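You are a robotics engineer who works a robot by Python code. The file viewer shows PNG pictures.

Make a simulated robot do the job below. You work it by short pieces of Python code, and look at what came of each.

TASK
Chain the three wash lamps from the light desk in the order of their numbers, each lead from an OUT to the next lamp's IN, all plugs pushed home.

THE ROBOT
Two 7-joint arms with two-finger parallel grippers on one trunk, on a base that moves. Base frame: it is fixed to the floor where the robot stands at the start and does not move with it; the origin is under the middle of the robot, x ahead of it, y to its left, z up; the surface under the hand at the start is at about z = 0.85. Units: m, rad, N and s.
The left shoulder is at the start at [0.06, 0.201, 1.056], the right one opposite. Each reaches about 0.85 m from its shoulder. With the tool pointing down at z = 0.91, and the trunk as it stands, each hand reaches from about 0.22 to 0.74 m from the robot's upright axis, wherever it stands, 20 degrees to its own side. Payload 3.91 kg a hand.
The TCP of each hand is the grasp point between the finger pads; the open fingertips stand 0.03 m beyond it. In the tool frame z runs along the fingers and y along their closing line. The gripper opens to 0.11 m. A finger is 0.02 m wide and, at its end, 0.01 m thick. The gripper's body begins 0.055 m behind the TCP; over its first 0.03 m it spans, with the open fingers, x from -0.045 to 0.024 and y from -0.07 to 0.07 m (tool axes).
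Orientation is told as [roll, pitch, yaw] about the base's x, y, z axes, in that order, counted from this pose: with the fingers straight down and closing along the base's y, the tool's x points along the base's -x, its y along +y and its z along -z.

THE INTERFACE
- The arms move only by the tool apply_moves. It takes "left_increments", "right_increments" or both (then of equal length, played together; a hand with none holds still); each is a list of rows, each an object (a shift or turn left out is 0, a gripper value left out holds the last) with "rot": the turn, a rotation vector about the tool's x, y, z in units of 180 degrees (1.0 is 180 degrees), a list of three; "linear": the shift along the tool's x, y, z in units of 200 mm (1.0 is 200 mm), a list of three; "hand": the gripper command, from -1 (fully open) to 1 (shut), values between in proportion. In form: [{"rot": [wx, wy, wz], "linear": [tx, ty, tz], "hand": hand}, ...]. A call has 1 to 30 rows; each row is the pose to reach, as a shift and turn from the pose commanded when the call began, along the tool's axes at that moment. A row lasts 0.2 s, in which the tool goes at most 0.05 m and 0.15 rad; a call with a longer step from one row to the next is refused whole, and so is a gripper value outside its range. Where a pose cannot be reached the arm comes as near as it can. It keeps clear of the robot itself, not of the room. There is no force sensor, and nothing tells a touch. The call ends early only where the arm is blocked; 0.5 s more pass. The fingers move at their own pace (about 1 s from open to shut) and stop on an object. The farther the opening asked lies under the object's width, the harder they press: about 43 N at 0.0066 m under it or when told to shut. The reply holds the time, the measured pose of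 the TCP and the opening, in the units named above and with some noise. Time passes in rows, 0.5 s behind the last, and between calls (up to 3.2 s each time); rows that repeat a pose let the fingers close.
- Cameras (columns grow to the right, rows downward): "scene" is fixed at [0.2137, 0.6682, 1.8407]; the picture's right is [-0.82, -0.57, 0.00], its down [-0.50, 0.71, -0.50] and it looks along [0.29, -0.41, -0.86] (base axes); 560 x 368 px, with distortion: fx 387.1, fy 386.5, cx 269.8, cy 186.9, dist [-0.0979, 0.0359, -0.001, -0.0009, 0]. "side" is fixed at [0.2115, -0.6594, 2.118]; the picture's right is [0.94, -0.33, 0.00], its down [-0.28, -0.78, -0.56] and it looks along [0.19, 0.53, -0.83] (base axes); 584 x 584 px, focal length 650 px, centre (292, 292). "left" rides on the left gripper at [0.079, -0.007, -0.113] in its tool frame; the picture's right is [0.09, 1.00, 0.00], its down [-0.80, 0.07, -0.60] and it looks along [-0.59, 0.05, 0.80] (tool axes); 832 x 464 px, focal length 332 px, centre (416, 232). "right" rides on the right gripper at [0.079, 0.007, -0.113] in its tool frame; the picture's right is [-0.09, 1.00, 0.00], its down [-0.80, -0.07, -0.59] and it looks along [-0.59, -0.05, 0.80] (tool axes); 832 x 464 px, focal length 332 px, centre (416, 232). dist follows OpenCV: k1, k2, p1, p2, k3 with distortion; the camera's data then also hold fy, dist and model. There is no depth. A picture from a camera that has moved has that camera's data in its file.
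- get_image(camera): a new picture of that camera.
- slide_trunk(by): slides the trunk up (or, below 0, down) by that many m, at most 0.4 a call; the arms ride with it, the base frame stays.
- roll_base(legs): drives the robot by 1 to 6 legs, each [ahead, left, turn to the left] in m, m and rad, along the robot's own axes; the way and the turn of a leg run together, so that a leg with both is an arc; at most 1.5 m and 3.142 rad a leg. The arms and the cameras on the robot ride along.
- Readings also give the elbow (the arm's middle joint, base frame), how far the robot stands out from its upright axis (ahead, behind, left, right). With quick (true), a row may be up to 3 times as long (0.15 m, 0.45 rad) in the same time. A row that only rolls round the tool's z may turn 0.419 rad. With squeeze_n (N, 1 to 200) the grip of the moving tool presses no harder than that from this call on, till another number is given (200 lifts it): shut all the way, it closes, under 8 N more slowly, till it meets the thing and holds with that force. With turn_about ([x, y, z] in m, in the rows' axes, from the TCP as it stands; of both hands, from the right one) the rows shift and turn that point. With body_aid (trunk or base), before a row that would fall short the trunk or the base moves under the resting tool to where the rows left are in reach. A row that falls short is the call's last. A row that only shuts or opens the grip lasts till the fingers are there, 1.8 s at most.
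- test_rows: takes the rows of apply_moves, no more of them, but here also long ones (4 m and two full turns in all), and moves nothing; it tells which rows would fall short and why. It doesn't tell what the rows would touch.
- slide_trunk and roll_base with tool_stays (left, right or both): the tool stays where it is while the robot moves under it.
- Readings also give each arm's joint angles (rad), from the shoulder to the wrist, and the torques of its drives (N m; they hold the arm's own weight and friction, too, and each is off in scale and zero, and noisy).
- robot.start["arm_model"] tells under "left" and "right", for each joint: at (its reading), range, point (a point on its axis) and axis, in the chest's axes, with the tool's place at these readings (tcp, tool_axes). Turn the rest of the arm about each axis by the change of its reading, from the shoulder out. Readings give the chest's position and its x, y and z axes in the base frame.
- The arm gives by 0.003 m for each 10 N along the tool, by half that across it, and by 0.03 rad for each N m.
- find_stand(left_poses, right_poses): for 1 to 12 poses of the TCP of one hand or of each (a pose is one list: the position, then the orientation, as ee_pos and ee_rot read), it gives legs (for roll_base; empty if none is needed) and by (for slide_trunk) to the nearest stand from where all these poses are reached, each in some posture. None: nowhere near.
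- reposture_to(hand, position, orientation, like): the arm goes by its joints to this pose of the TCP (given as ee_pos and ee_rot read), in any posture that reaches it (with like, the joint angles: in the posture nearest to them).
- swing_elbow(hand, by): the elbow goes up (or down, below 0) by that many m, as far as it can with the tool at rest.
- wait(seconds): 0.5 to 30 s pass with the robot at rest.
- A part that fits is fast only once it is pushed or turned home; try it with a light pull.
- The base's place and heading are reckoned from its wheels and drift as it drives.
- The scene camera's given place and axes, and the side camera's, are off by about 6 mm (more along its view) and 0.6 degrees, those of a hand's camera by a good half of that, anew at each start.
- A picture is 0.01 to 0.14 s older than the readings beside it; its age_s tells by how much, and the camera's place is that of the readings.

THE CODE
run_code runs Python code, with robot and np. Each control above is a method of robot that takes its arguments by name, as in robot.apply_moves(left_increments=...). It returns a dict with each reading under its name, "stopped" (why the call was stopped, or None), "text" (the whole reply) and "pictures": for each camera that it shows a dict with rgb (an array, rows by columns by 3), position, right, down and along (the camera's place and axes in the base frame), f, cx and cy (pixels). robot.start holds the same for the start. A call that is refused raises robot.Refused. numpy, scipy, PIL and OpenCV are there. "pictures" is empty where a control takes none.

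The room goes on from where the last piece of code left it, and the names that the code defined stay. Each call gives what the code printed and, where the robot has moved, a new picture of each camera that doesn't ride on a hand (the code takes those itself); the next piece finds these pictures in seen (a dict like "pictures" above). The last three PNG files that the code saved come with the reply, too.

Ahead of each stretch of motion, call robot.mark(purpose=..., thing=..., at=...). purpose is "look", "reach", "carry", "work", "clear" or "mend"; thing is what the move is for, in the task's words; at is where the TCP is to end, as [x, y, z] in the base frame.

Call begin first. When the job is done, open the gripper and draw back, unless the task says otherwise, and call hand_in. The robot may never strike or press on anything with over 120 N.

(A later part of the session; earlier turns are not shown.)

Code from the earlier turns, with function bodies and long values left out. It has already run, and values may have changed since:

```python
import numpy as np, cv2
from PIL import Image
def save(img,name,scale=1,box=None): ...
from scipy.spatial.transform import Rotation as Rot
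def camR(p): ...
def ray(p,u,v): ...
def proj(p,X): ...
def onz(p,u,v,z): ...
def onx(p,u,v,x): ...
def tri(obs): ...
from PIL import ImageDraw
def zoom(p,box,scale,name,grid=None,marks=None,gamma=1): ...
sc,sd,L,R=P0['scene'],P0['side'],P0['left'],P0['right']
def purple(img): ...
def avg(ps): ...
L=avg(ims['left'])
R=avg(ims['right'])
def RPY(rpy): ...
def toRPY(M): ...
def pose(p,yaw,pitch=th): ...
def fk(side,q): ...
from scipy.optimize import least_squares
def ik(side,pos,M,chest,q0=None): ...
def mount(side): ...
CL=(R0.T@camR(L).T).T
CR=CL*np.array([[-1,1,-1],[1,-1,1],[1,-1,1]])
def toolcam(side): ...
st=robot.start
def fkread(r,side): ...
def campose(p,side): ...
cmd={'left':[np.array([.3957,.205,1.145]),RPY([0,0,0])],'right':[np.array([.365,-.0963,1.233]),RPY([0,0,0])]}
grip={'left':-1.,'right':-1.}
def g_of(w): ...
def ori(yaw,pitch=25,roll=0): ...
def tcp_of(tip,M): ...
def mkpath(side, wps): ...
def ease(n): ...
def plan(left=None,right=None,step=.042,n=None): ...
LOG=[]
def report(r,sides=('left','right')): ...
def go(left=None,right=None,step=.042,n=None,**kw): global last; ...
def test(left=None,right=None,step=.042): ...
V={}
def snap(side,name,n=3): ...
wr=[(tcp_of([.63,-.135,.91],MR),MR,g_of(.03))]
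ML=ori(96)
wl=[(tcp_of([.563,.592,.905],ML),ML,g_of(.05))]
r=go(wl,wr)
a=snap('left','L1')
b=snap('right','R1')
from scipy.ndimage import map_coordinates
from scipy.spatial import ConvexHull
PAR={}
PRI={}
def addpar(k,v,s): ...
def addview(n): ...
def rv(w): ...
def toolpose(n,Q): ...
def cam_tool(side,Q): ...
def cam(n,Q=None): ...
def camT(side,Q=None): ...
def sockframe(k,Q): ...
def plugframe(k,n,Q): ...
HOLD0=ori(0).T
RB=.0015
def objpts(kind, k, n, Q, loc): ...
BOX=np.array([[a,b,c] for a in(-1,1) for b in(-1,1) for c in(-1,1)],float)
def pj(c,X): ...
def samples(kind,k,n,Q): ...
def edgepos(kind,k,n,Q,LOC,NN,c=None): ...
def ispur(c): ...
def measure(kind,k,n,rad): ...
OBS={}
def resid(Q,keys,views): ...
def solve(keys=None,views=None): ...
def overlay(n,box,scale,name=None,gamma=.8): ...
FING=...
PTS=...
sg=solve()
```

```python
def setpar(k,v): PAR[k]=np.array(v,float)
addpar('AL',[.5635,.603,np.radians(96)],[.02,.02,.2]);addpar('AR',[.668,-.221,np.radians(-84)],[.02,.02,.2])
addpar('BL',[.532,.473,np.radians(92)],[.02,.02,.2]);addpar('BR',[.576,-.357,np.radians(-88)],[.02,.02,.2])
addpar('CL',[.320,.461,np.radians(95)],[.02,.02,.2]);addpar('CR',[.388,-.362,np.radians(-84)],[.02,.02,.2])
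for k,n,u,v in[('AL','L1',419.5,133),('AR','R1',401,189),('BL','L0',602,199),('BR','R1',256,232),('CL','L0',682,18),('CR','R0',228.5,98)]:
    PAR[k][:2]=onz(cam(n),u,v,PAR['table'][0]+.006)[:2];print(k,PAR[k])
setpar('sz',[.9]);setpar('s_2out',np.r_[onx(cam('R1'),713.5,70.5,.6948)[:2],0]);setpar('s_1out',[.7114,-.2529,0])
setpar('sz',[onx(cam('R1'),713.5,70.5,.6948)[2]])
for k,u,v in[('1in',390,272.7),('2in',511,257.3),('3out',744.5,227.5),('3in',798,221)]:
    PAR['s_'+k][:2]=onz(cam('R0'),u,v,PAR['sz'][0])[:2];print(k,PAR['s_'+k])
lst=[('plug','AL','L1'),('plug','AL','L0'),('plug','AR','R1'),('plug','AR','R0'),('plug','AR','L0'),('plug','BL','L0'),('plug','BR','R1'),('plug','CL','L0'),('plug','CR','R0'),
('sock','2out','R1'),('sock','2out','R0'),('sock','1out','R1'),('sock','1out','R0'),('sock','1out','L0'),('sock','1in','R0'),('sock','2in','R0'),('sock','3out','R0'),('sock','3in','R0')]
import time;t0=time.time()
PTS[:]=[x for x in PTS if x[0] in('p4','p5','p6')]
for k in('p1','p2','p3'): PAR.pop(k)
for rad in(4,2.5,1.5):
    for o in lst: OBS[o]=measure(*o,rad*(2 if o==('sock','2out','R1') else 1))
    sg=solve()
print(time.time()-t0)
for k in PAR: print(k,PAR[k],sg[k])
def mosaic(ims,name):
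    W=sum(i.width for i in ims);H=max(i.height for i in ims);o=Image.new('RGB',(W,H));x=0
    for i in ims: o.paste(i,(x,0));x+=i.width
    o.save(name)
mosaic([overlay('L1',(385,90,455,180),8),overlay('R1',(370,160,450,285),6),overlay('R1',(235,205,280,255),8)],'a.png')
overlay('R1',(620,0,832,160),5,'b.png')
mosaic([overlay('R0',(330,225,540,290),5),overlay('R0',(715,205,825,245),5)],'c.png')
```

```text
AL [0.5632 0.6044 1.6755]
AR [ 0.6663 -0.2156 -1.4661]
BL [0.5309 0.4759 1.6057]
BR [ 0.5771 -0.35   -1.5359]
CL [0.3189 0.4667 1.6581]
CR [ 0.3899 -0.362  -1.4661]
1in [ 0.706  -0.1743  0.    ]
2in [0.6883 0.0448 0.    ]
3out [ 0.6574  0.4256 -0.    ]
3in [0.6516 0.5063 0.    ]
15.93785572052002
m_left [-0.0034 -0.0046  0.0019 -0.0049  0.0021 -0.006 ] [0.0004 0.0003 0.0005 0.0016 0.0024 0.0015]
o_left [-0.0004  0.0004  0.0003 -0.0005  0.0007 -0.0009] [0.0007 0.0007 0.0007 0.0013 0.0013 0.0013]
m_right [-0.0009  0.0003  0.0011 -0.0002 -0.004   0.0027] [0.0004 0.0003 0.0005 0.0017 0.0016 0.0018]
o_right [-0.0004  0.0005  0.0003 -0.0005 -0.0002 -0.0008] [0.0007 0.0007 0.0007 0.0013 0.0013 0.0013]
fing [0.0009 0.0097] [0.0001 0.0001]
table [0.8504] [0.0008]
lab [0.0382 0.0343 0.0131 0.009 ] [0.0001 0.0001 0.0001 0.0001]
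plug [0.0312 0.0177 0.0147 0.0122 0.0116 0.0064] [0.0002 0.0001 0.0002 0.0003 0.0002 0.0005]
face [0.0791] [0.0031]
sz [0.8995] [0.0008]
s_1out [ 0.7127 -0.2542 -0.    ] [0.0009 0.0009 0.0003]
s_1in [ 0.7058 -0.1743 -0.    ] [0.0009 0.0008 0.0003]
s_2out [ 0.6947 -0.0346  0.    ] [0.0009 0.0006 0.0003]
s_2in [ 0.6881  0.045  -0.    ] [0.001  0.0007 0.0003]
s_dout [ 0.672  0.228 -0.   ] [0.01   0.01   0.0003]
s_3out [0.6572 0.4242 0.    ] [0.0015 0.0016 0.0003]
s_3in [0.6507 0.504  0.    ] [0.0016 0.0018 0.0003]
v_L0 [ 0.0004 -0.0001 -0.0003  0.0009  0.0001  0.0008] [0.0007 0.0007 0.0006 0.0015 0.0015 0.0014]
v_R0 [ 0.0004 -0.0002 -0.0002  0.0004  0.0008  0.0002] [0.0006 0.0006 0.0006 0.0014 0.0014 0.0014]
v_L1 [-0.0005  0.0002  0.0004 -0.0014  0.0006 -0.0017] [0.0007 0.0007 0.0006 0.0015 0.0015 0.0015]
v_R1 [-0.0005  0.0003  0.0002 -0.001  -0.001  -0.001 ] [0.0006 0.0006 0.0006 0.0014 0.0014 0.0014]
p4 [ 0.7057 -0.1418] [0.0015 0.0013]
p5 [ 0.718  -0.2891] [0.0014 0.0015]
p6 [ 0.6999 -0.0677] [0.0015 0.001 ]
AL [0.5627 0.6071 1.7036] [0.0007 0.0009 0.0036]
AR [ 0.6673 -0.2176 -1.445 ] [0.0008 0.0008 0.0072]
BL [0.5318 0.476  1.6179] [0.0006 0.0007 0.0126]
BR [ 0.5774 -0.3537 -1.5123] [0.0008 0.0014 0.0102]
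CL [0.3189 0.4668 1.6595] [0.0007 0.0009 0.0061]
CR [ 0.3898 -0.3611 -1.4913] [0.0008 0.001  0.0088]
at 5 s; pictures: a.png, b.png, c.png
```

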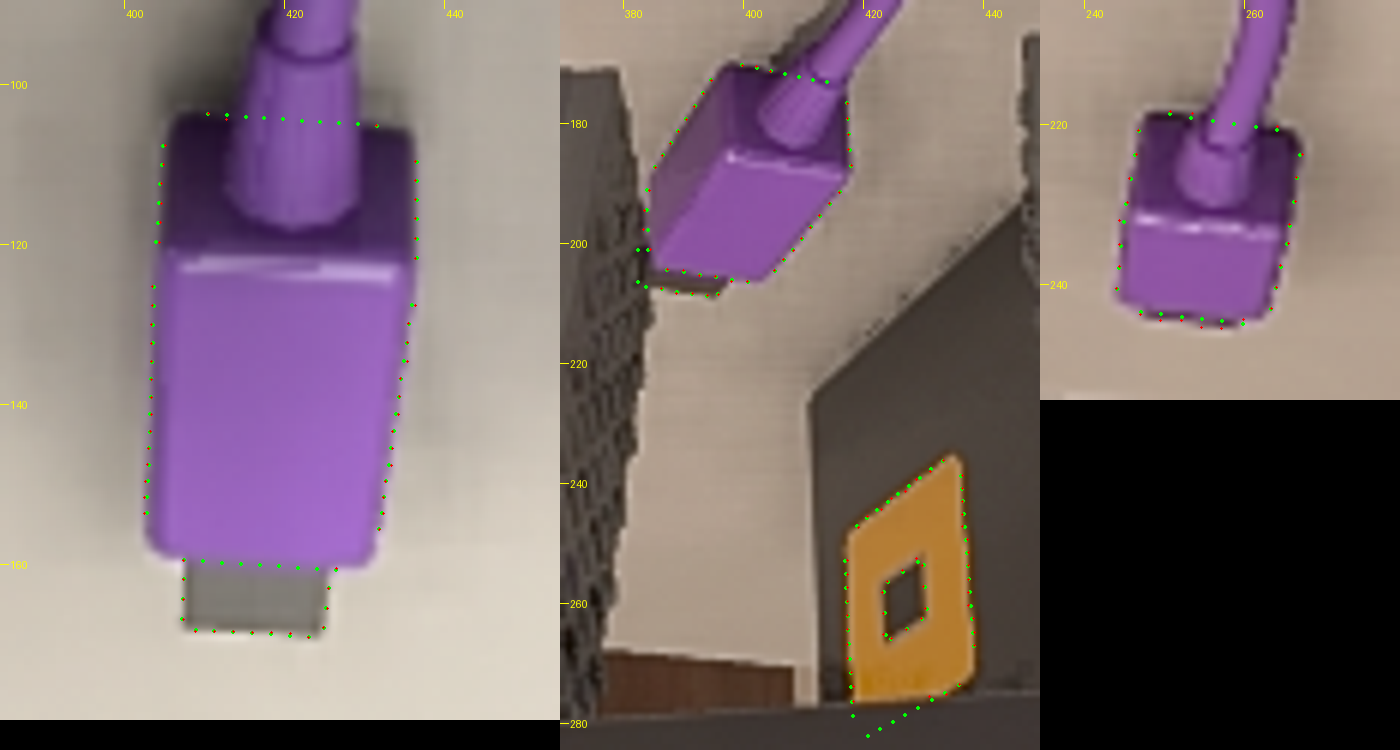

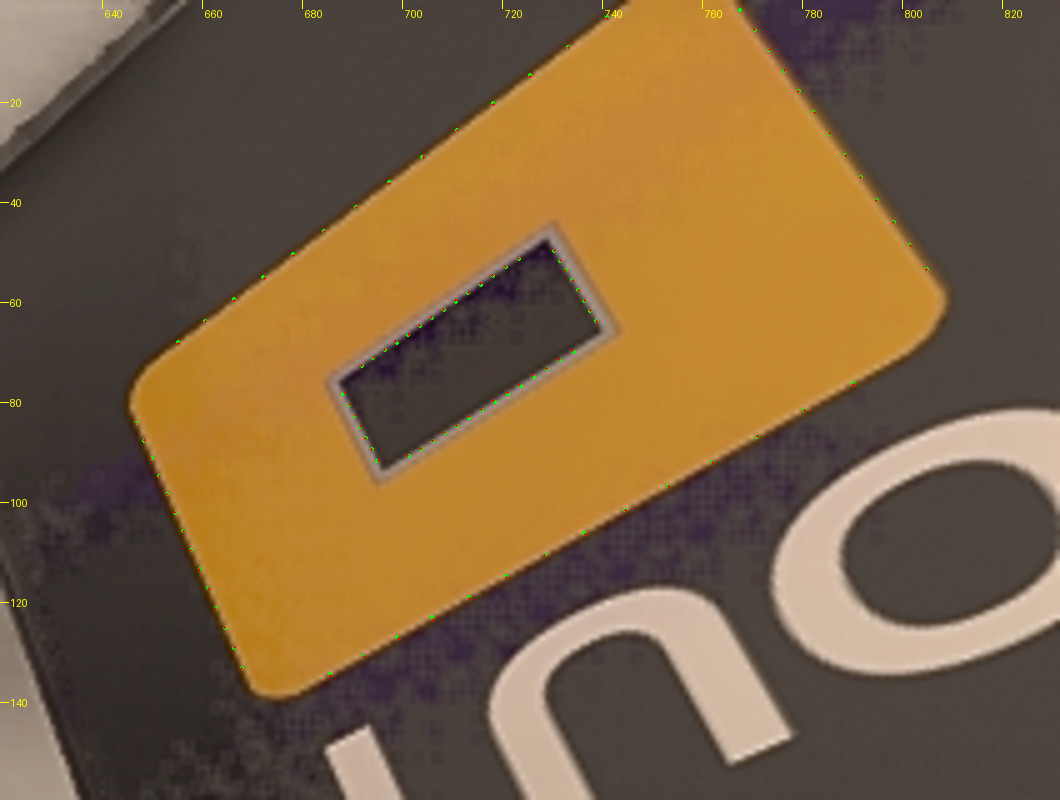

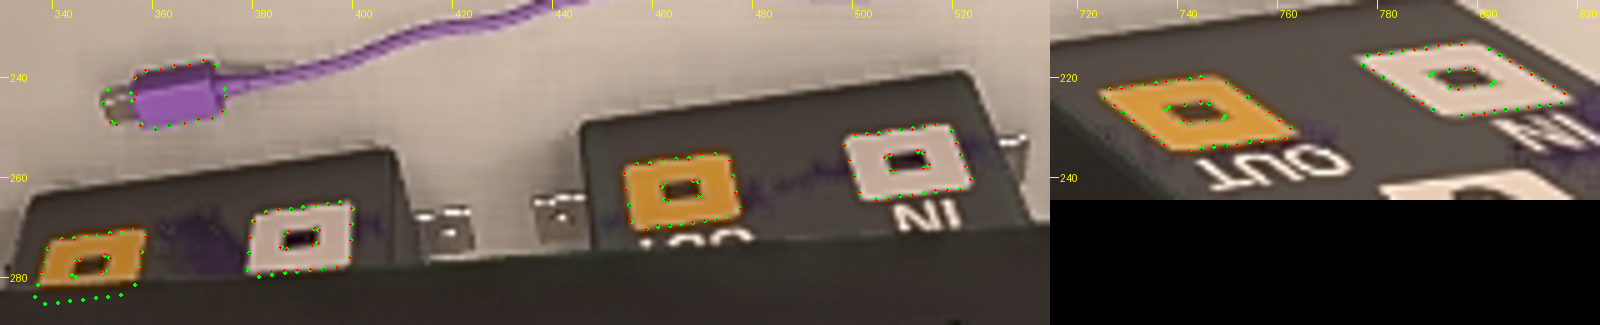

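```python
c=cam('R1');m=purple(V['R1']['rgb'])
cab=[]
for v in range(60,166,8):
    us=np.where(m[v,405:520])[0]+405
    if len(us): cab.append(onz(c,us.mean()+.5,v+.5,.8528));print(v,len(us),cab[-1])
cab=np.array(cab)
def off(n): return PAR['v_'+n]+PAR['o_'+V[n]['side']]
def tocmd(n,p,M):
    d=off(n);return np.array(p)-d[:3],rv(-d[3:])@M
def hd(yaw): return np.array([np.cos(np.radians(yaw)),np.sin(np.radians(yaw)),0])
def grasp_pose(k,n,back=.002,clear=.0015,pitch=25):
    x,y,a=PAR[k];a=np.degrees(a);M=ori(a,pitch)
    tip=np.array([x,y,PAR['table'][0]+clear+.01*np.sin(np.radians(pitch))])-back*hd(a)
    return tocmd(n,tcp_of(tip,M),M)
pL,ML=grasp_pose('AL','L1')
yp=-.147;xp=np.interp(-yp,-cab[:,1],cab[:,0]);print('pinch',xp,yp)
MR=ori(-57,30);tipR=np.array([xp,yp,PAR['table'][0]+.0007+.005])+.006*hd(-57)
pR,MR=tocmd('R1',tcp_of(tipR,MR),MR)
wl=[(pL+[0,-.003,.018],ML,g_of(.04)),(pL,ML,g_of(.036))]
wr=[(pR+[-.003,.003,.018],MR,g_of(.026)),(pR,MR,g_of(.022))]
print(pL,pR);test(wl,wr,.02)
```

```text
60 9 [ 0.6482 -0.0978  0.8528]
68 9 [ 0.6486 -0.1028  0.8528]
76 8 [ 0.6488 -0.1083  0.8528]
84 8 [ 0.6492 -0.1139  0.8528]
92 7 [ 0.6499 -0.1198  0.8528]
100 6 [ 0.6507 -0.1259  0.8528]
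108 6 [ 0.6527 -0.1317  0.8528]
116 7 [ 0.6552 -0.1378  0.8528]
124 6 [ 0.6578 -0.1442  0.8528]
132 6 [ 0.6603 -0.1511  0.8528]
140 8 [ 0.6624 -0.1589  0.8528]
148 8 [ 0.6641 -0.1675  0.8528]
156 8 [ 0.6658 -0.1767  0.8528]
164 8 [ 0.667  -0.1869  0.8528]
pinch 0.6588557783693912 -0.147
[0.5655 0.592  0.8826] [ 0.6548 -0.1402  0.8815]
6 rows every row is in reach
at 5 s; pictures: scene, side
```

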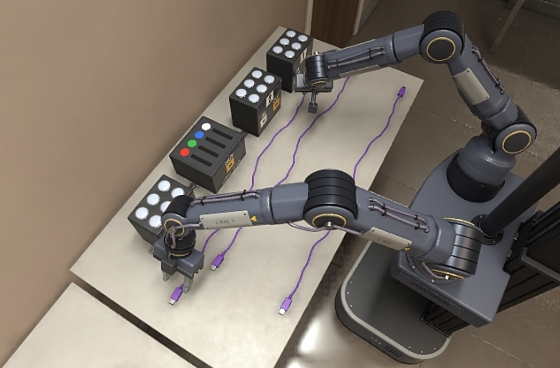

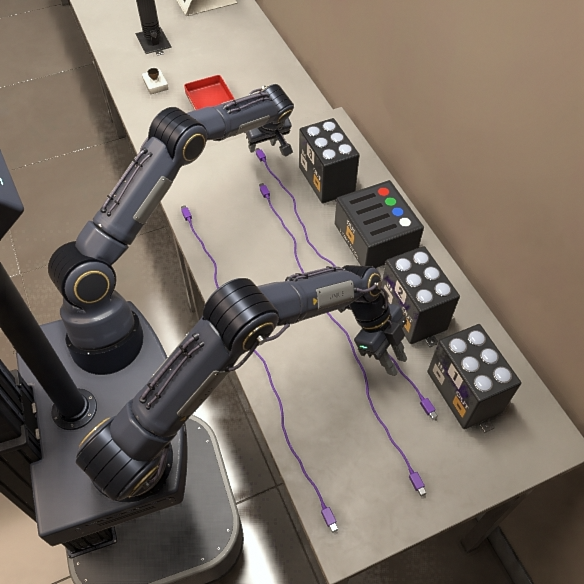

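```python
robot.mark(purpose='reach',thing='first lead (left plug, and its cable by lamp 1)',at=list(map(float,pL)))
r=go(wl,wr,.02)
a=snap('left','L2');b=snap('right','R2');addview('L2');addview('R2')
OBS[('plug','AL','L2')]=None;OBS[('plug','AR','R2')]=None
mosaic([overlay('L2',(330,90,520,280),4),overlay('R2',(330,90,520,280),4)],'a.png');zoom(b,(0,0,832,464),1.6,'b.png',50)
```

```text
t 7.2 stopped None
left cmd [0.5655 0.592  0.8826] read-cmd mm [-0.7 -0.5  1.4] fk-cmd [-1.8 -0.7  1.6] rot [-0.005 -0.     0.001] w 0.036 tq [-6.38, -20.11, -1.48, -5.52, -0.35, -0.15, -0.02]
right cmd [ 0.6548 -0.1402  0.8815] read-cmd mm [-2.3 -2.8  1.4] fk-cmd [-3.2 -1.7  2.2] rot [ 0.001  0.005 -0.   ] w 0.0217 tq [-8.45, -23.78, -0.65, -4.79, -0.53, 0.03, -0.01]
at 7 s; pictures: scene, side, a.png, b.png
```

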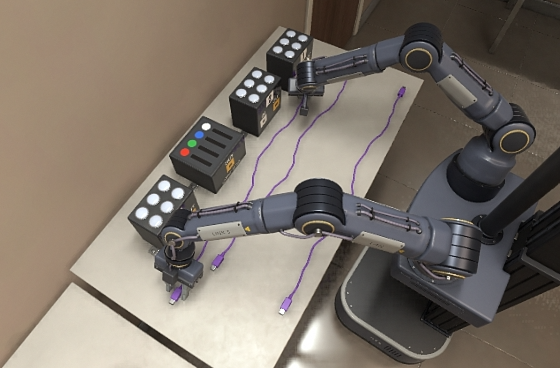

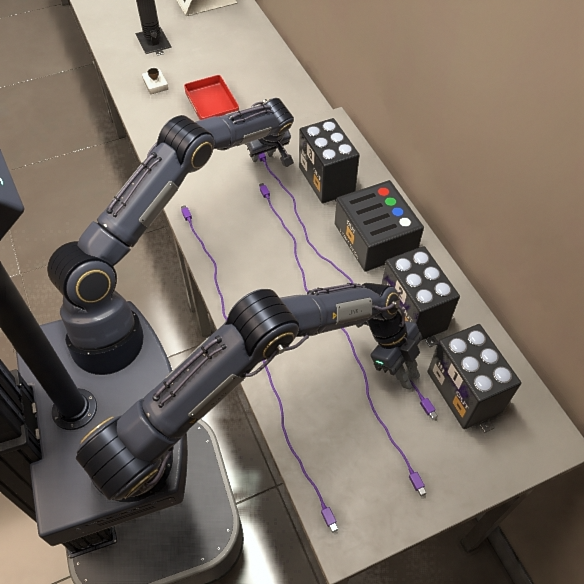

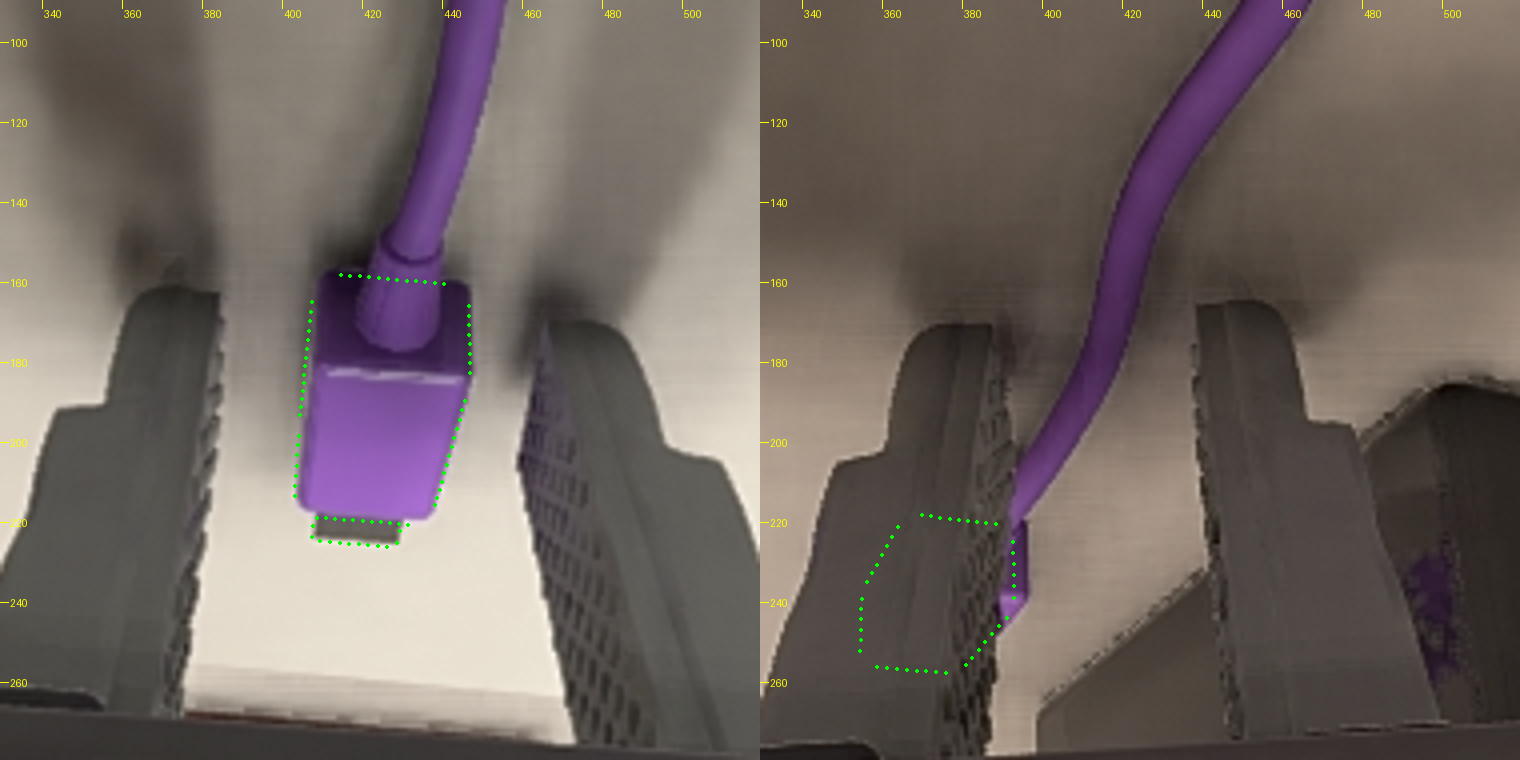

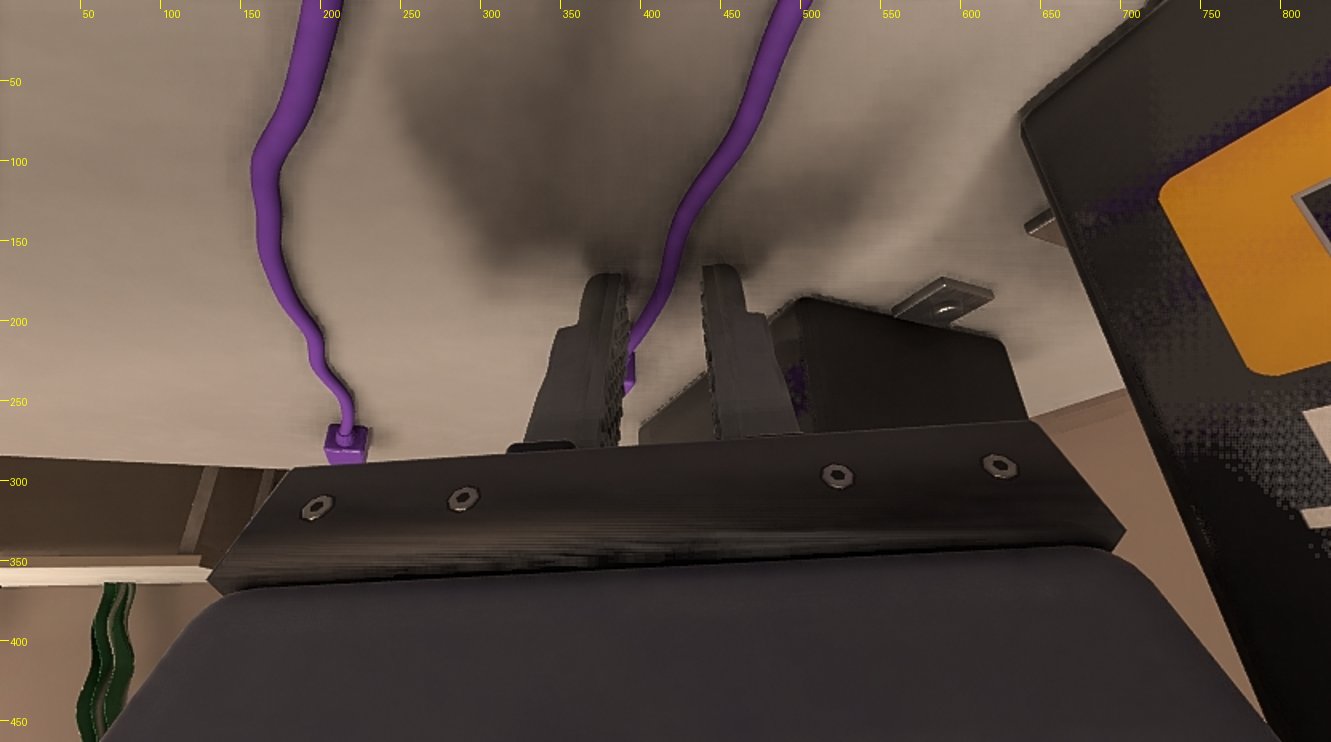

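```python
OBS.pop(('plug','AR','R2'))
PTS+=[('p4','R2',502,185,1.5),('p6','R2',638,74,2.5)]
new=[('plug','AL','L2'),('plug','BR','R2'),('sock','2out','R2')]
for rad in(5,3,1.5):
    for o in new: OBS[o]=measure(*o,rad*(2 if o[0]=='sock' else 1))
    sg=solve()
for k in ['m_left','m_right','o_left','o_right','v_L2','v_R2','table','plug','lab','sz','face','AL']: print(k,PAR[k],sg[k])
for n in('L2','R2'):
    t,M=toolpose(n,PAR);print(n,'lowest corner over table',(t+M@[.01,0,.03])[2]-PAR['table'][0])
mosaic([overlay('L2',(390,140,470,240),7),overlay('R2',(690,40,832,250),3.5),overlay('R2',(190,250,250,300),6)],'a.png')
```

```text
m_left [-0.0035 -0.0046  0.0016 -0.0045  0.0035 -0.0066] [0.0004 0.0003 0.0005 0.0015 0.0022 0.0014]
m_right [-0.0007  0.0004  0.0012  0.0004 -0.0048  0.0021] [0.0003 0.0003 0.0005 0.0015 0.0014 0.0017]
o_left [-0.0004  0.0004  0.0007 -0.0012  0.0002 -0.0004] [0.0006 0.0006 0.0006 0.0012 0.0012 0.0012]
o_right [-0.0008 -0.0001  0.0006 -0.0003  0.0007 -0.0011] [0.0006 0.0006 0.0006 0.0012 0.0012 0.0012]
v_L2 [ 0.0003 -0.0004  0.0006 -0.0022 -0.0011  0.0013] [0.0005 0.0006 0.0005 0.0014 0.0014 0.0014]
v_R2 [-0.0008 -0.001   0.0006 -0.0002  0.0027 -0.0016] [0.0005 0.0005 0.0005 0.0012 0.0014 0.0012]
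table [0.8499] [0.0006]
plug [0.0315 0.0177 0.0147 0.0121 0.0116 0.0066] [0.0002 0.0001 0.0002 0.0003 0.0001 0.0004]
lab [0.0382 0.0342 0.0131 0.0091] [0.0001 0.0001 0.0001 0.0001]
sz [0.8993] [0.0006]
face [0.0792] [0.0031]
AL [0.5624 0.6079 1.7024] [0.0005 0.0007 0.0027]
L2 lowest corner over table 0.002633343087286466
R2 lowest corner over table 0.0018277668878062814
at 7 s; pictures: a.png
```

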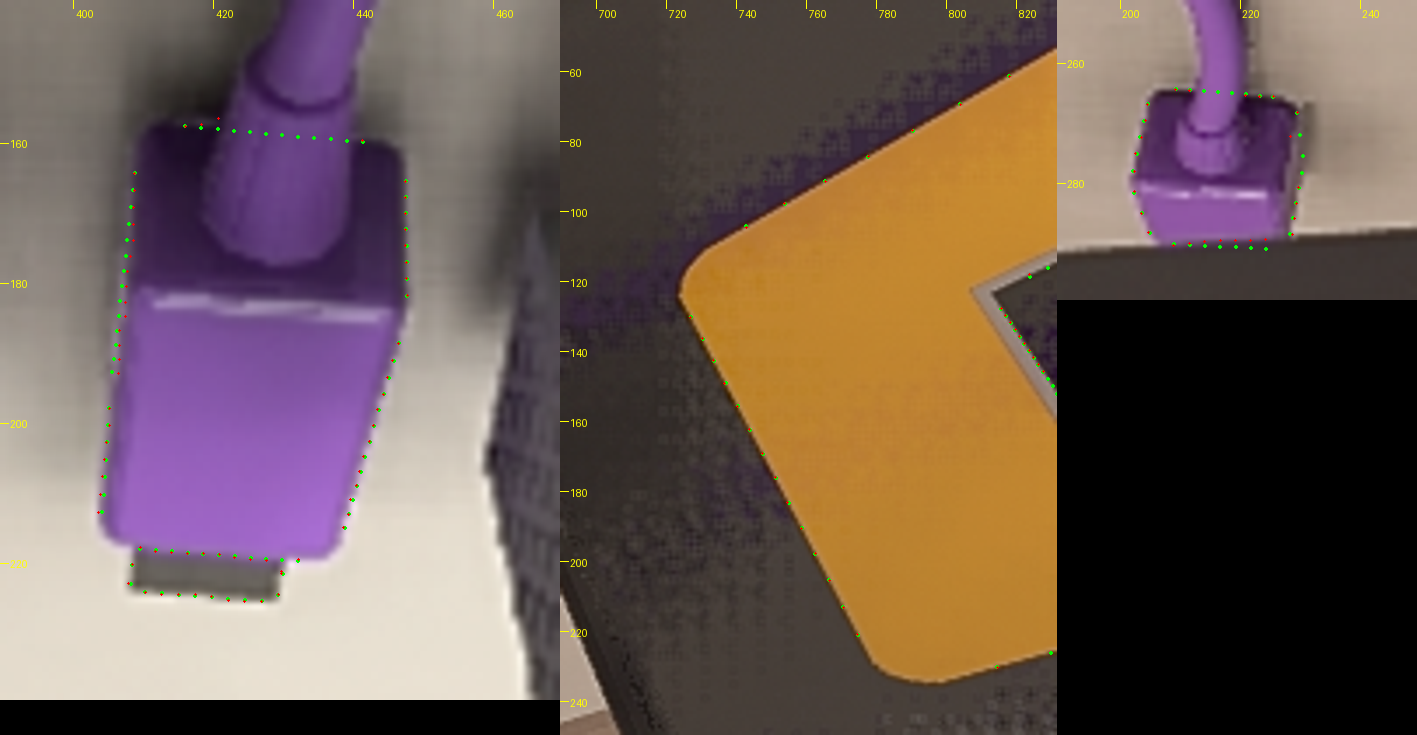

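```python
def hands(left=None,right=None,dl=None,dr=None,**kw):
    global last
    rows={}
    for s,g,d in(('left',left,dl),('right',right,dr)):
        if g is None: continue
        lin=list(map(float,cmd[s][1].T@np.array(d if d is not None else [0,0,0.])/.2))
        rows[s+'_increments']=([dict(linear=lin,hand=grip[s])] if (dl is not None or dr is not None) else [])+[dict(linear=lin,hand=float(g))]
    r=robot.apply_moves(**rows,**kw);last=r
    for s,g,d in(('left',left,dl),('right',right,dr)):
        if g is None: continue
        grip[s]=float(g)
        if d is not None: cmd[s][0]=cmd[s][0]+d
    LOG.append(({k:v for k,v in r.items() if k!='pictures'},{s:(cmd[s][0].copy(),cmd[s][1].copy()) for s in cmd}))
    if r['stopped']: print(r['text'])
    report(r,[k[:-11] for k in rows]);return r
r=hands(1,g_of(.0015),dl=[0,.0005,-.001],dr=[.001,.0005,-.0013])
a=snap('left','L3');b=snap('right','R3')
mosaic([zoom(a,(330,90,520,280),4,None,20,gamma=.8),zoom(b,(330,90,520,280),4,None,20,gamma=.7)],'a.png')
```

```text
t 8.2 stopped None
left cmd [0.5655 0.5925 0.8816] read-cmd mm [-1.2  1.6  1.5] fk-cmd [-2.  -0.3  1.1] rot [-0.005  0.002  0.   ] w 0.017 tq [-6.67, -20.15, -1.45, -5.45, -0.38, -0.16, 0.02]
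right cmd [ 0.6558 -0.1397  0.8802] read-cmd mm [-2.1 -0.1  1.4] fk-cmd [-3.1 -1.   1.7] rot [ 0.001  0.005 -0.   ] w 0.0039 tq [-7.56, -24.07, -0.55, -4.09, -0.5, 0.11, -0.02]
at 8 s; pictures: scene, side, a.png
```

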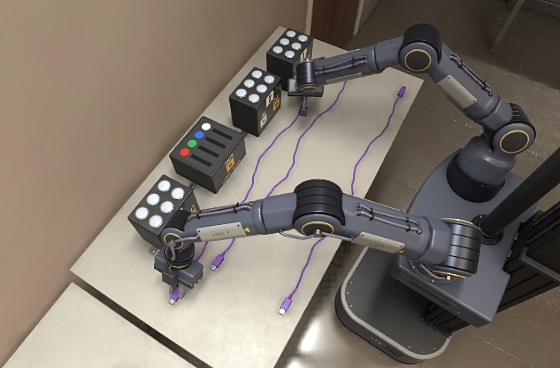

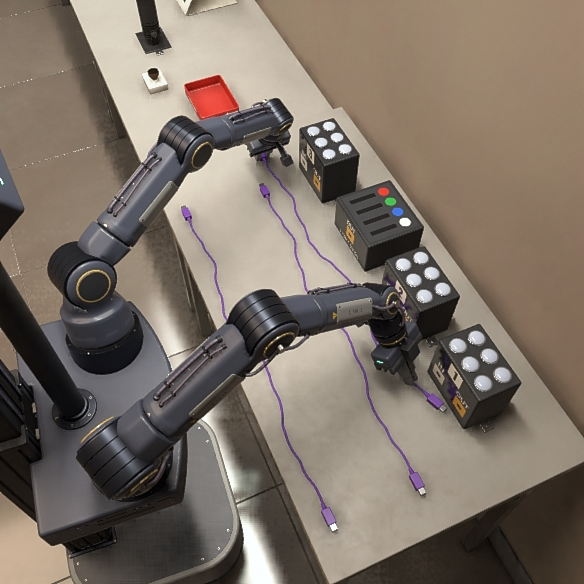

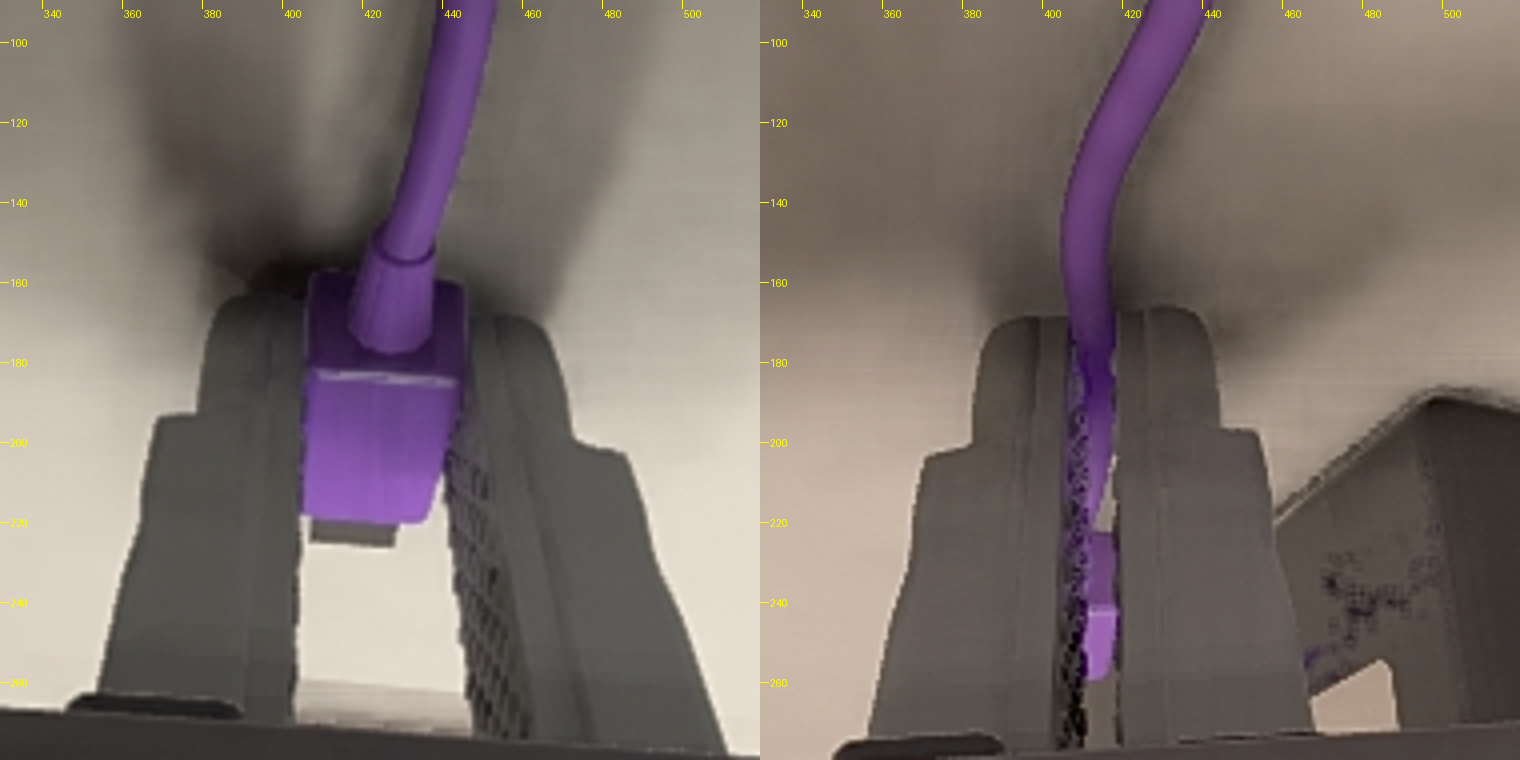

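```python
M=ori(-60,28);tip=np.array([.603,-.113,.8575])
p=tcp_of(tip,M)
robot.mark(purpose='work',thing='first lead (draw its plug away from lamp 1)',at=list(map(float,p)))
r=go(right=[(p,M,None)],step=.02)
zoom(seen['side'] if False else robot.get_image(camera='side')['pictures']['side'],(340,310,500,470),6,'b.png',20)
b=snap('right','R4')
zoom(b,(300,60,560,290),4,'a.png',20,gamma=.7)
```

```text
t 9.9 stopped None
right cmd [ 0.596  -0.1008  0.884 ] read-cmd mm [-2.7 -1.6  1.6] fk-cmd [-2.5 -2.6  0.8] rot [-0.002  0.     0.003] w 0.0039 tq [-7.4, -22.43, -0.09, -4.57, -0.38, 0.23, -0.08]
at 10 s; pictures: scene, side, b.png, a.png
```

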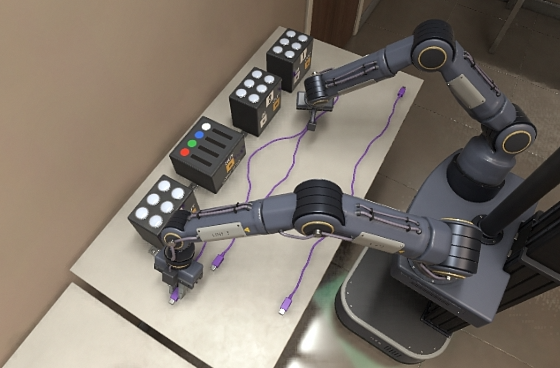

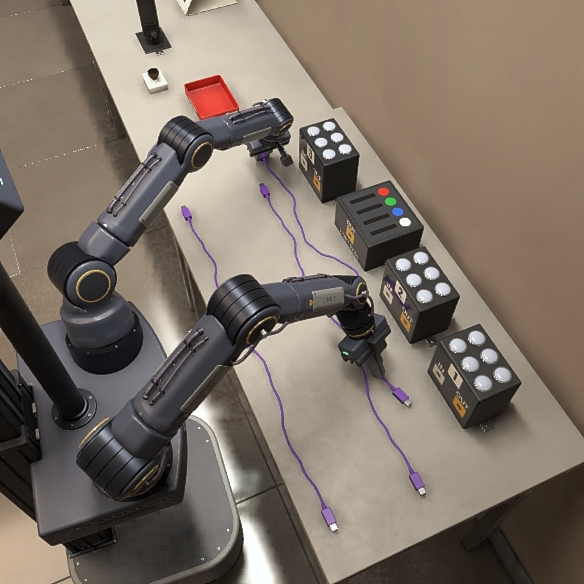

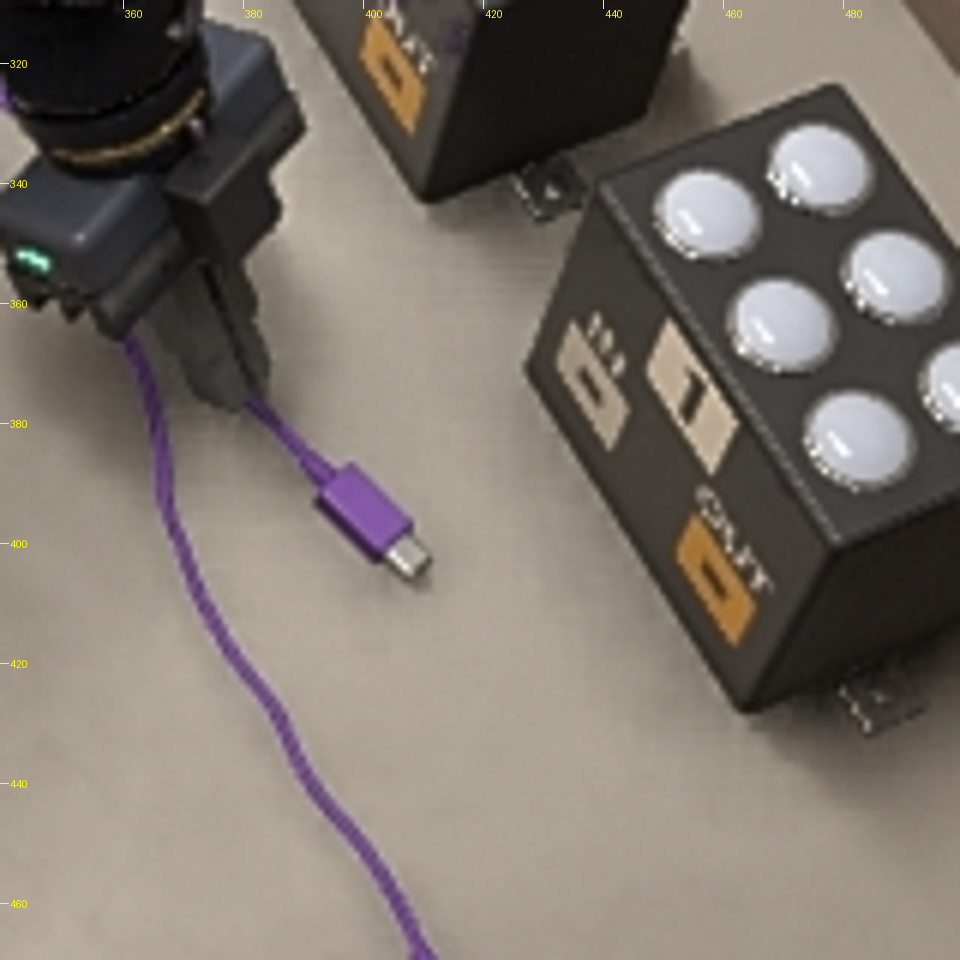

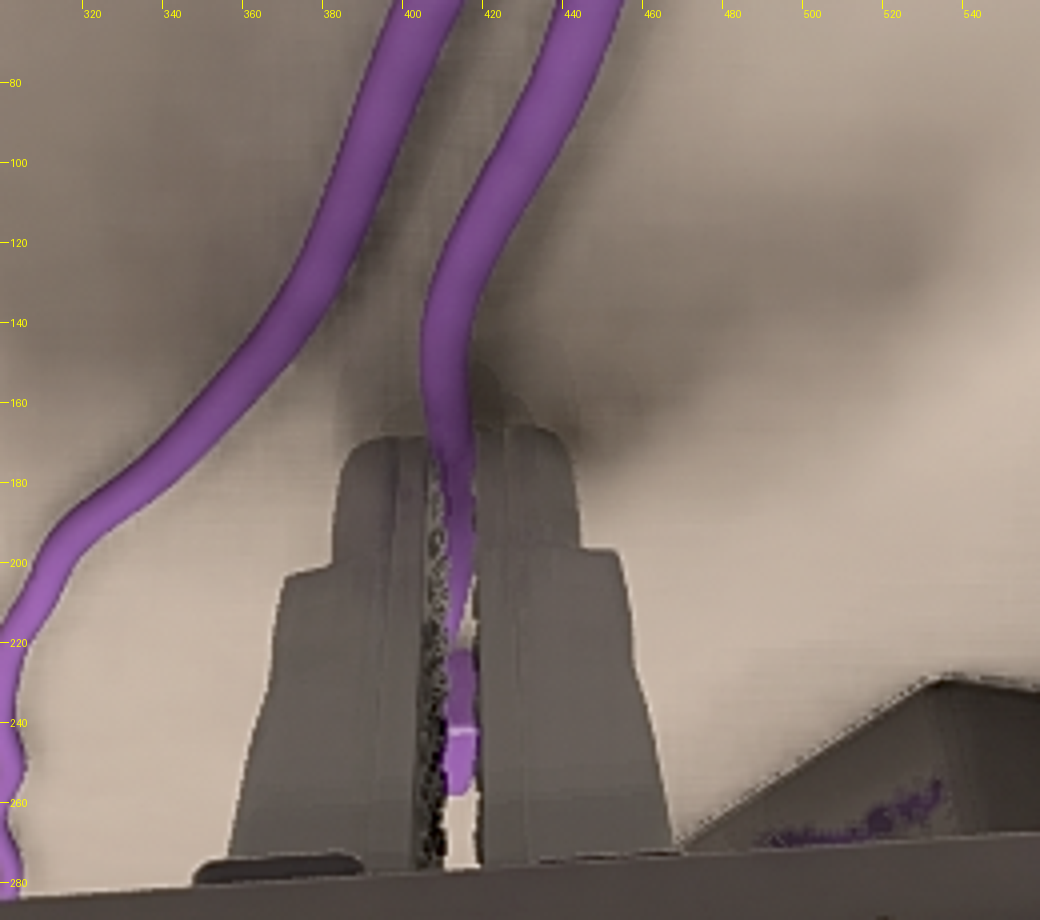

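```python
sd2=seen['side'];d0=np.array([.6673,-.2176,.857])-onz(sd,427.5,405.3,.857)
e=onz(sd2,400.3,395.3,.857)+d0;f_=onz(sd2,408,402.7,.857)+d0;print(e,np.degrees(np.arctan2(*(f_-e)[1::-1])))
M=ori(-64,25);p=tcp_of(np.r_[e[:2],.882]-.014*hd(-64),M)
robot.mark(purpose='reach',thing='first lead (right plug)',at=list(map(float,p)))
hands(right=g_of(.016))
r=go(right=[(cmd['right'][0]+[.005,-.009,.014],ori(-61,27),g_of(.03)),(p,M,g_of(.04))],step=.025)
b=snap('right','R5');addview('R5')
zoom(b,(300,60,560,290),4,'a.png',20,gamma=.7)
```

```text
[ 0.6232 -0.1778  0.857 ] -68.73432071493546
t 10.6 stopped None
right cmd [ 0.596  -0.1008  0.884 ] read-cmd mm [-2.5 -1.3  1.3] fk-cmd [-2.7 -1.7  1.6] rot [-0.002  0.001  0.002] w 0.0155 tq [-7.59, -22.78, -0.28, -4.28, -0.5, 0.11, 0.0]
t 11.8 stopped None
right cmd [ 0.6115 -0.1538  0.9092] read-cmd mm [-4.5 -0.7  0.4] fk-cmd [-5.1 -1.4  1. ] rot [-0.006  0.004  0.004] w 0.0398 tq [-7.85, -22.38, -0.17, -4.44, -0.56, -0.03, 0.04]
at 12 s; pictures: scene, side, a.png
```

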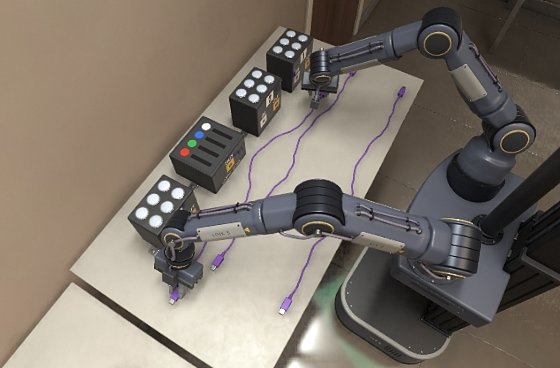

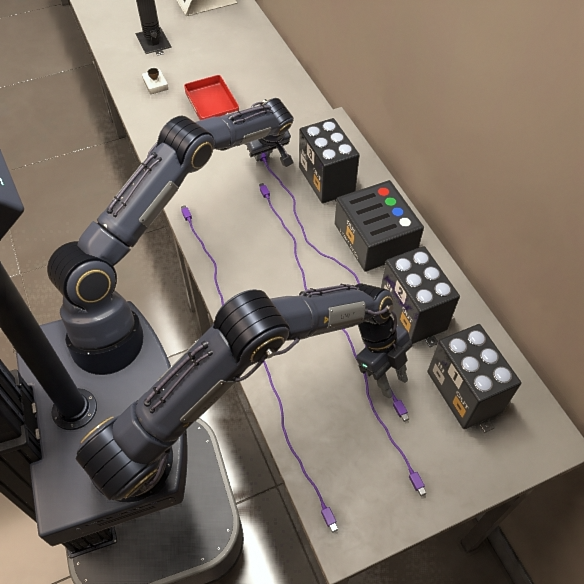

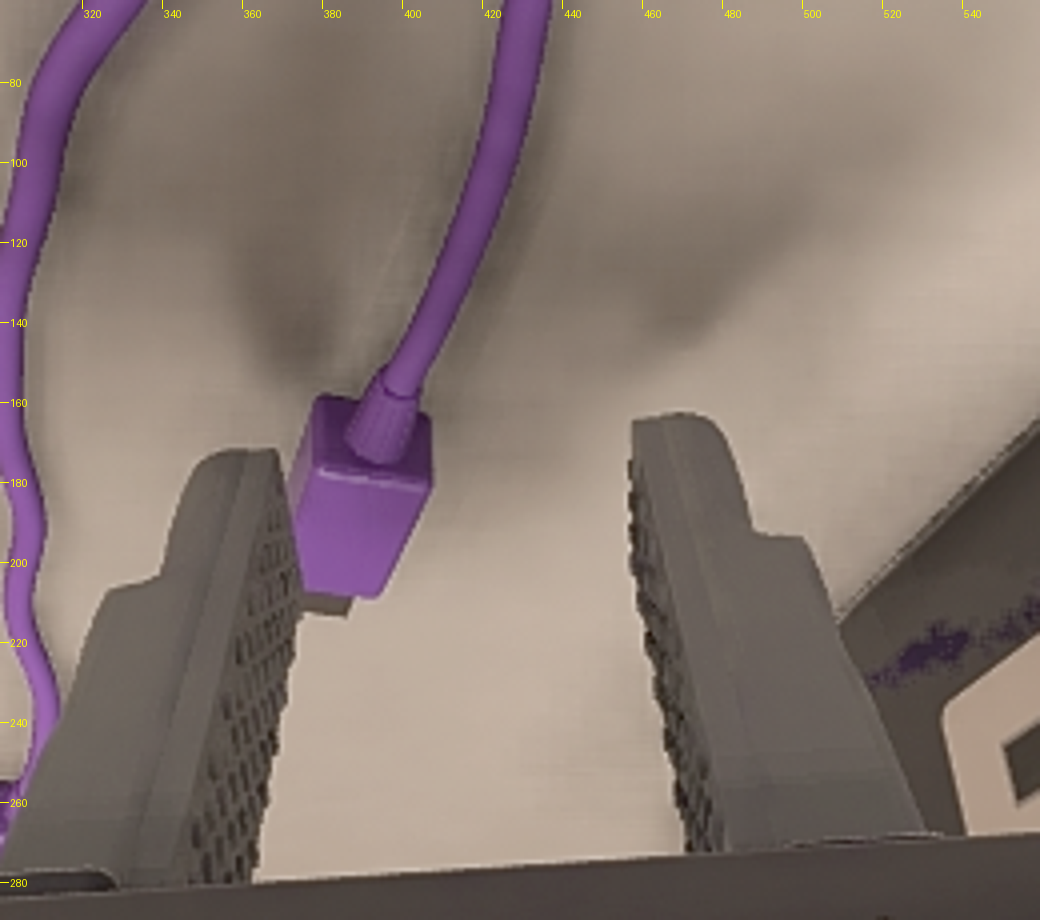

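```python
b2=snap('right','R5b')
for n in('R5','R5b'): print(campose(V[n],'right')[0]-cmd['right'][0])
print('img diff',np.abs(V['R5']['rgb'].astype(float)-b2['rgb']).mean())
V['R5']=V.pop('R5b')
def addview(n): addpar('v_'+n,[0]*6,[.0015]*3+[.004]*3)
addview('R5')
# edge bias terms (px)
addpar('eb',[0,0],[.3,.3])
_edgepos=edgepos
def edgepos(kind,k,n,Q,LOC,NN,c=None):
    uv=_edgepos(kind,k,n,Q,LOC,NN,c)
    if kind=='plug': return uv+NN*Q['eb'][0]
    return uv+NN*(Q['eb'][1]*np.where(LOC[:,:1]==0,1,-1))
addpar('AR2',[.616,-.195,np.radians(-80)],[.03,.03,.3])
setpar('v_R5',[-.002,-.001,0,0,0,0])
PAR['AR2'][:2]=onz(cam('R5'),389,184,.8573)[:2]
new=[('plug','AR2','R5'),('sock','1in','R5')]
for rad in(5,3,1.5):
    for o in new: OBS[o]=measure(*o,rad*(2 if o[0]=='sock' else 1))
    sg=solve(['AR2','v_R5'],['R5']) if rad>2 else solve()
for k in ['m_left','m_right','o_left','o_right','v_R5','table','plug','lab','eb','sz','face','AR2','s_1in']: print(k,PAR[k],sg[k])
overlay('R5',(350,130,620,290),5,'a.png')
```

```text
[-0.0028 -0.0012  0.0021]
[-0.0028 -0.0012  0.0021]
img diff 1.3840912701702033
m_left [-0.0035 -0.0046  0.0017 -0.0047  0.003  -0.0064] [0.0004 0.0003 0.0005 0.0015 0.0022 0.0014]
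m_right [-0.0008  0.0004  0.0012  0.0003 -0.0044  0.002 ] [0.0003 0.0003 0.0005 0.0014 0.0014 0.0017]
o_left [-0.0004  0.0004  0.0007 -0.0012  0.0002 -0.0005] [0.0006 0.0006 0.0006 0.0012 0.0012 0.0012]
o_right [-0.0011 -0.0002  0.0007 -0.0007  0.0008 -0.0008] [0.0006 0.0006 0.0006 0.0011 0.0011 0.0011]
v_R5 [-0.0021 -0.0007  0.0002 -0.004   0.0019  0.0031] [0.0006 0.0006 0.0006 0.0017 0.0017 0.0017]
table [0.8502] [0.0006]
plug [0.0314 0.0175 0.0146 0.012  0.0115 0.0066] [0.0003 0.0002 0.0002 0.0003 0.0002 0.0004]
lab [0.0383 0.0343 0.0131 0.0091] [0.0002 0.0002 0.0001 0.0001]
eb [ 0.1001 -0.0431] [0.0888 0.0381]
sz [0.8993] [0.0006]
face [0.0796] [0.0028]
AR2 [ 0.6125 -0.2023 -1.3681] [0.0006 0.0008 0.0073]
s_1in [ 0.7063 -0.1747 -0.0001] [0.0007 0.0006 0.0003]
at 12 s; pictures: a.png
```

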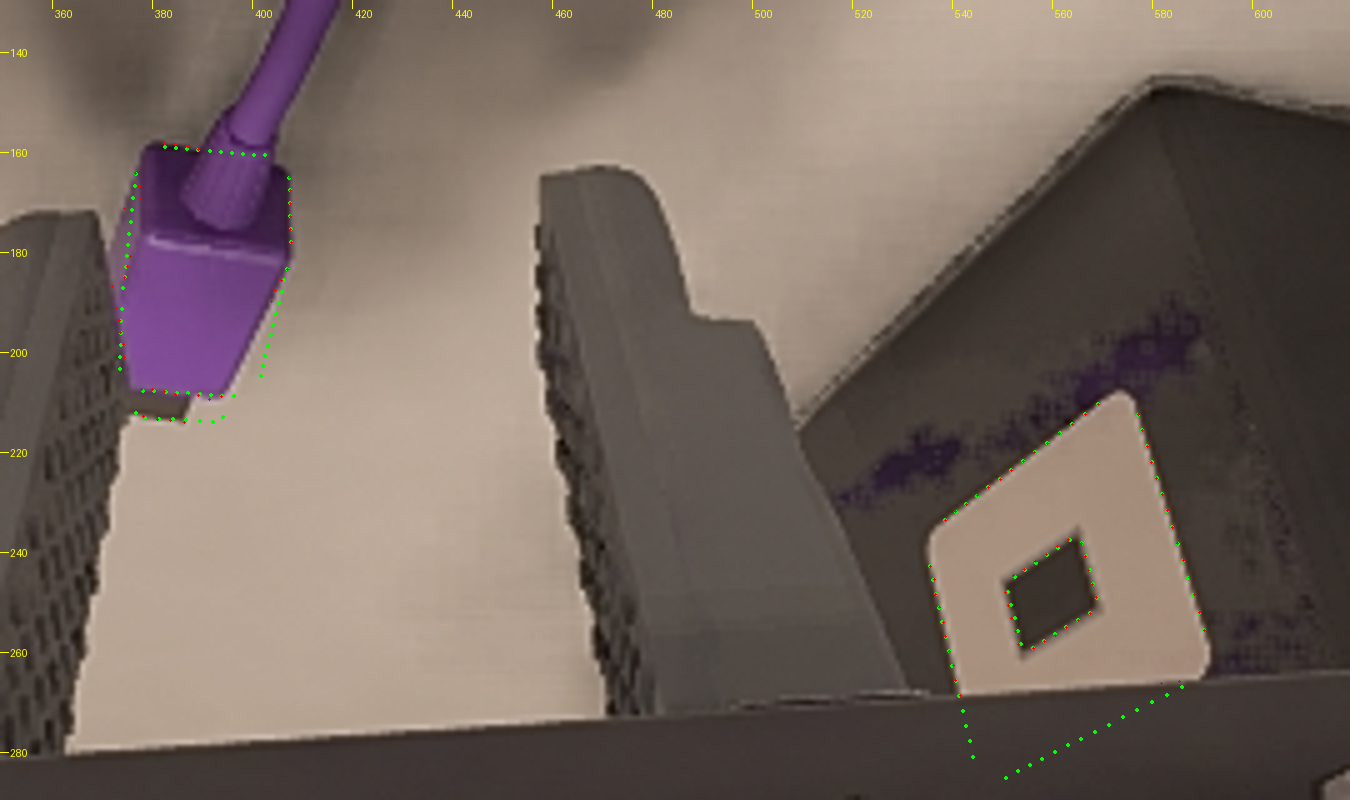

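```python
def inl(o):
    m=OBS[o]
    if m is None: return 0,0
    e=((edgepos(*o,PAR,m[0],m[1])-m[2])*m[1]).sum(1);return int((np.abs(e)<.5).sum()),len(samples(*o,PAR)[0])
def fitplug(k,n,uv=None,yaws=None):
    o=('plug',k,n);best=None
    if uv is not None: PAR[k][:2]=onz(cam(n),uv[0],uv[1],PAR['table'][0]+.0073)[:2]
    x0=PAR[k].copy();keep=dict(OBS);OBS.clear()
    for y in (yaws if yaws is not None else np.degrees(x0[2])+np.array([-8,-4,0,4,8])):
        setpar(k,[x0[0],x0[1],np.radians(y)])
        for rad in(5,3,2,1.5):
            OBS[o]=measure(*o,rad)
            if OBS[o] is None: break
            solve([k],[n])
        s=inl(o)
        if best is None or s[0]>best[0][0]: best=(s,PAR[k].copy(),OBS[o])
    OBS.update(keep);PAR[k]=best[1];OBS[o]=best[2];print(k,best[0],PAR[k],np.degrees(PAR[k][2]))
fitplug('AR2','R5',(388,184),[-95,-90,-85])
sg=solve()
for k in ['v_R5','table','plug','eb','AR2']: print(k,PAR[k],sg[k])
overlay('R5',(350,130,450,230),8,'a.png')
```

```text
AR2 (37, 62) [ 0.611  -0.2028 -1.5025] -86.08900033041593
v_R5 [-0.0021 -0.0006  0.0003 -0.0044  0.0018  0.0031] [0.0006 0.0006 0.0005 0.0017 0.0017 0.0017]
table [0.8502] [0.0006]
plug [0.0313 0.0175 0.0145 0.012  0.0115 0.0065] [0.0002 0.0002 0.0002 0.0003 0.0002 0.0004]
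eb [ 0.1178 -0.043 ] [0.0859 0.0381]
AR2 [ 0.611  -0.203  -1.5029] [0.0006 0.0008 0.0059]
at 12 s; pictures: a.png
```

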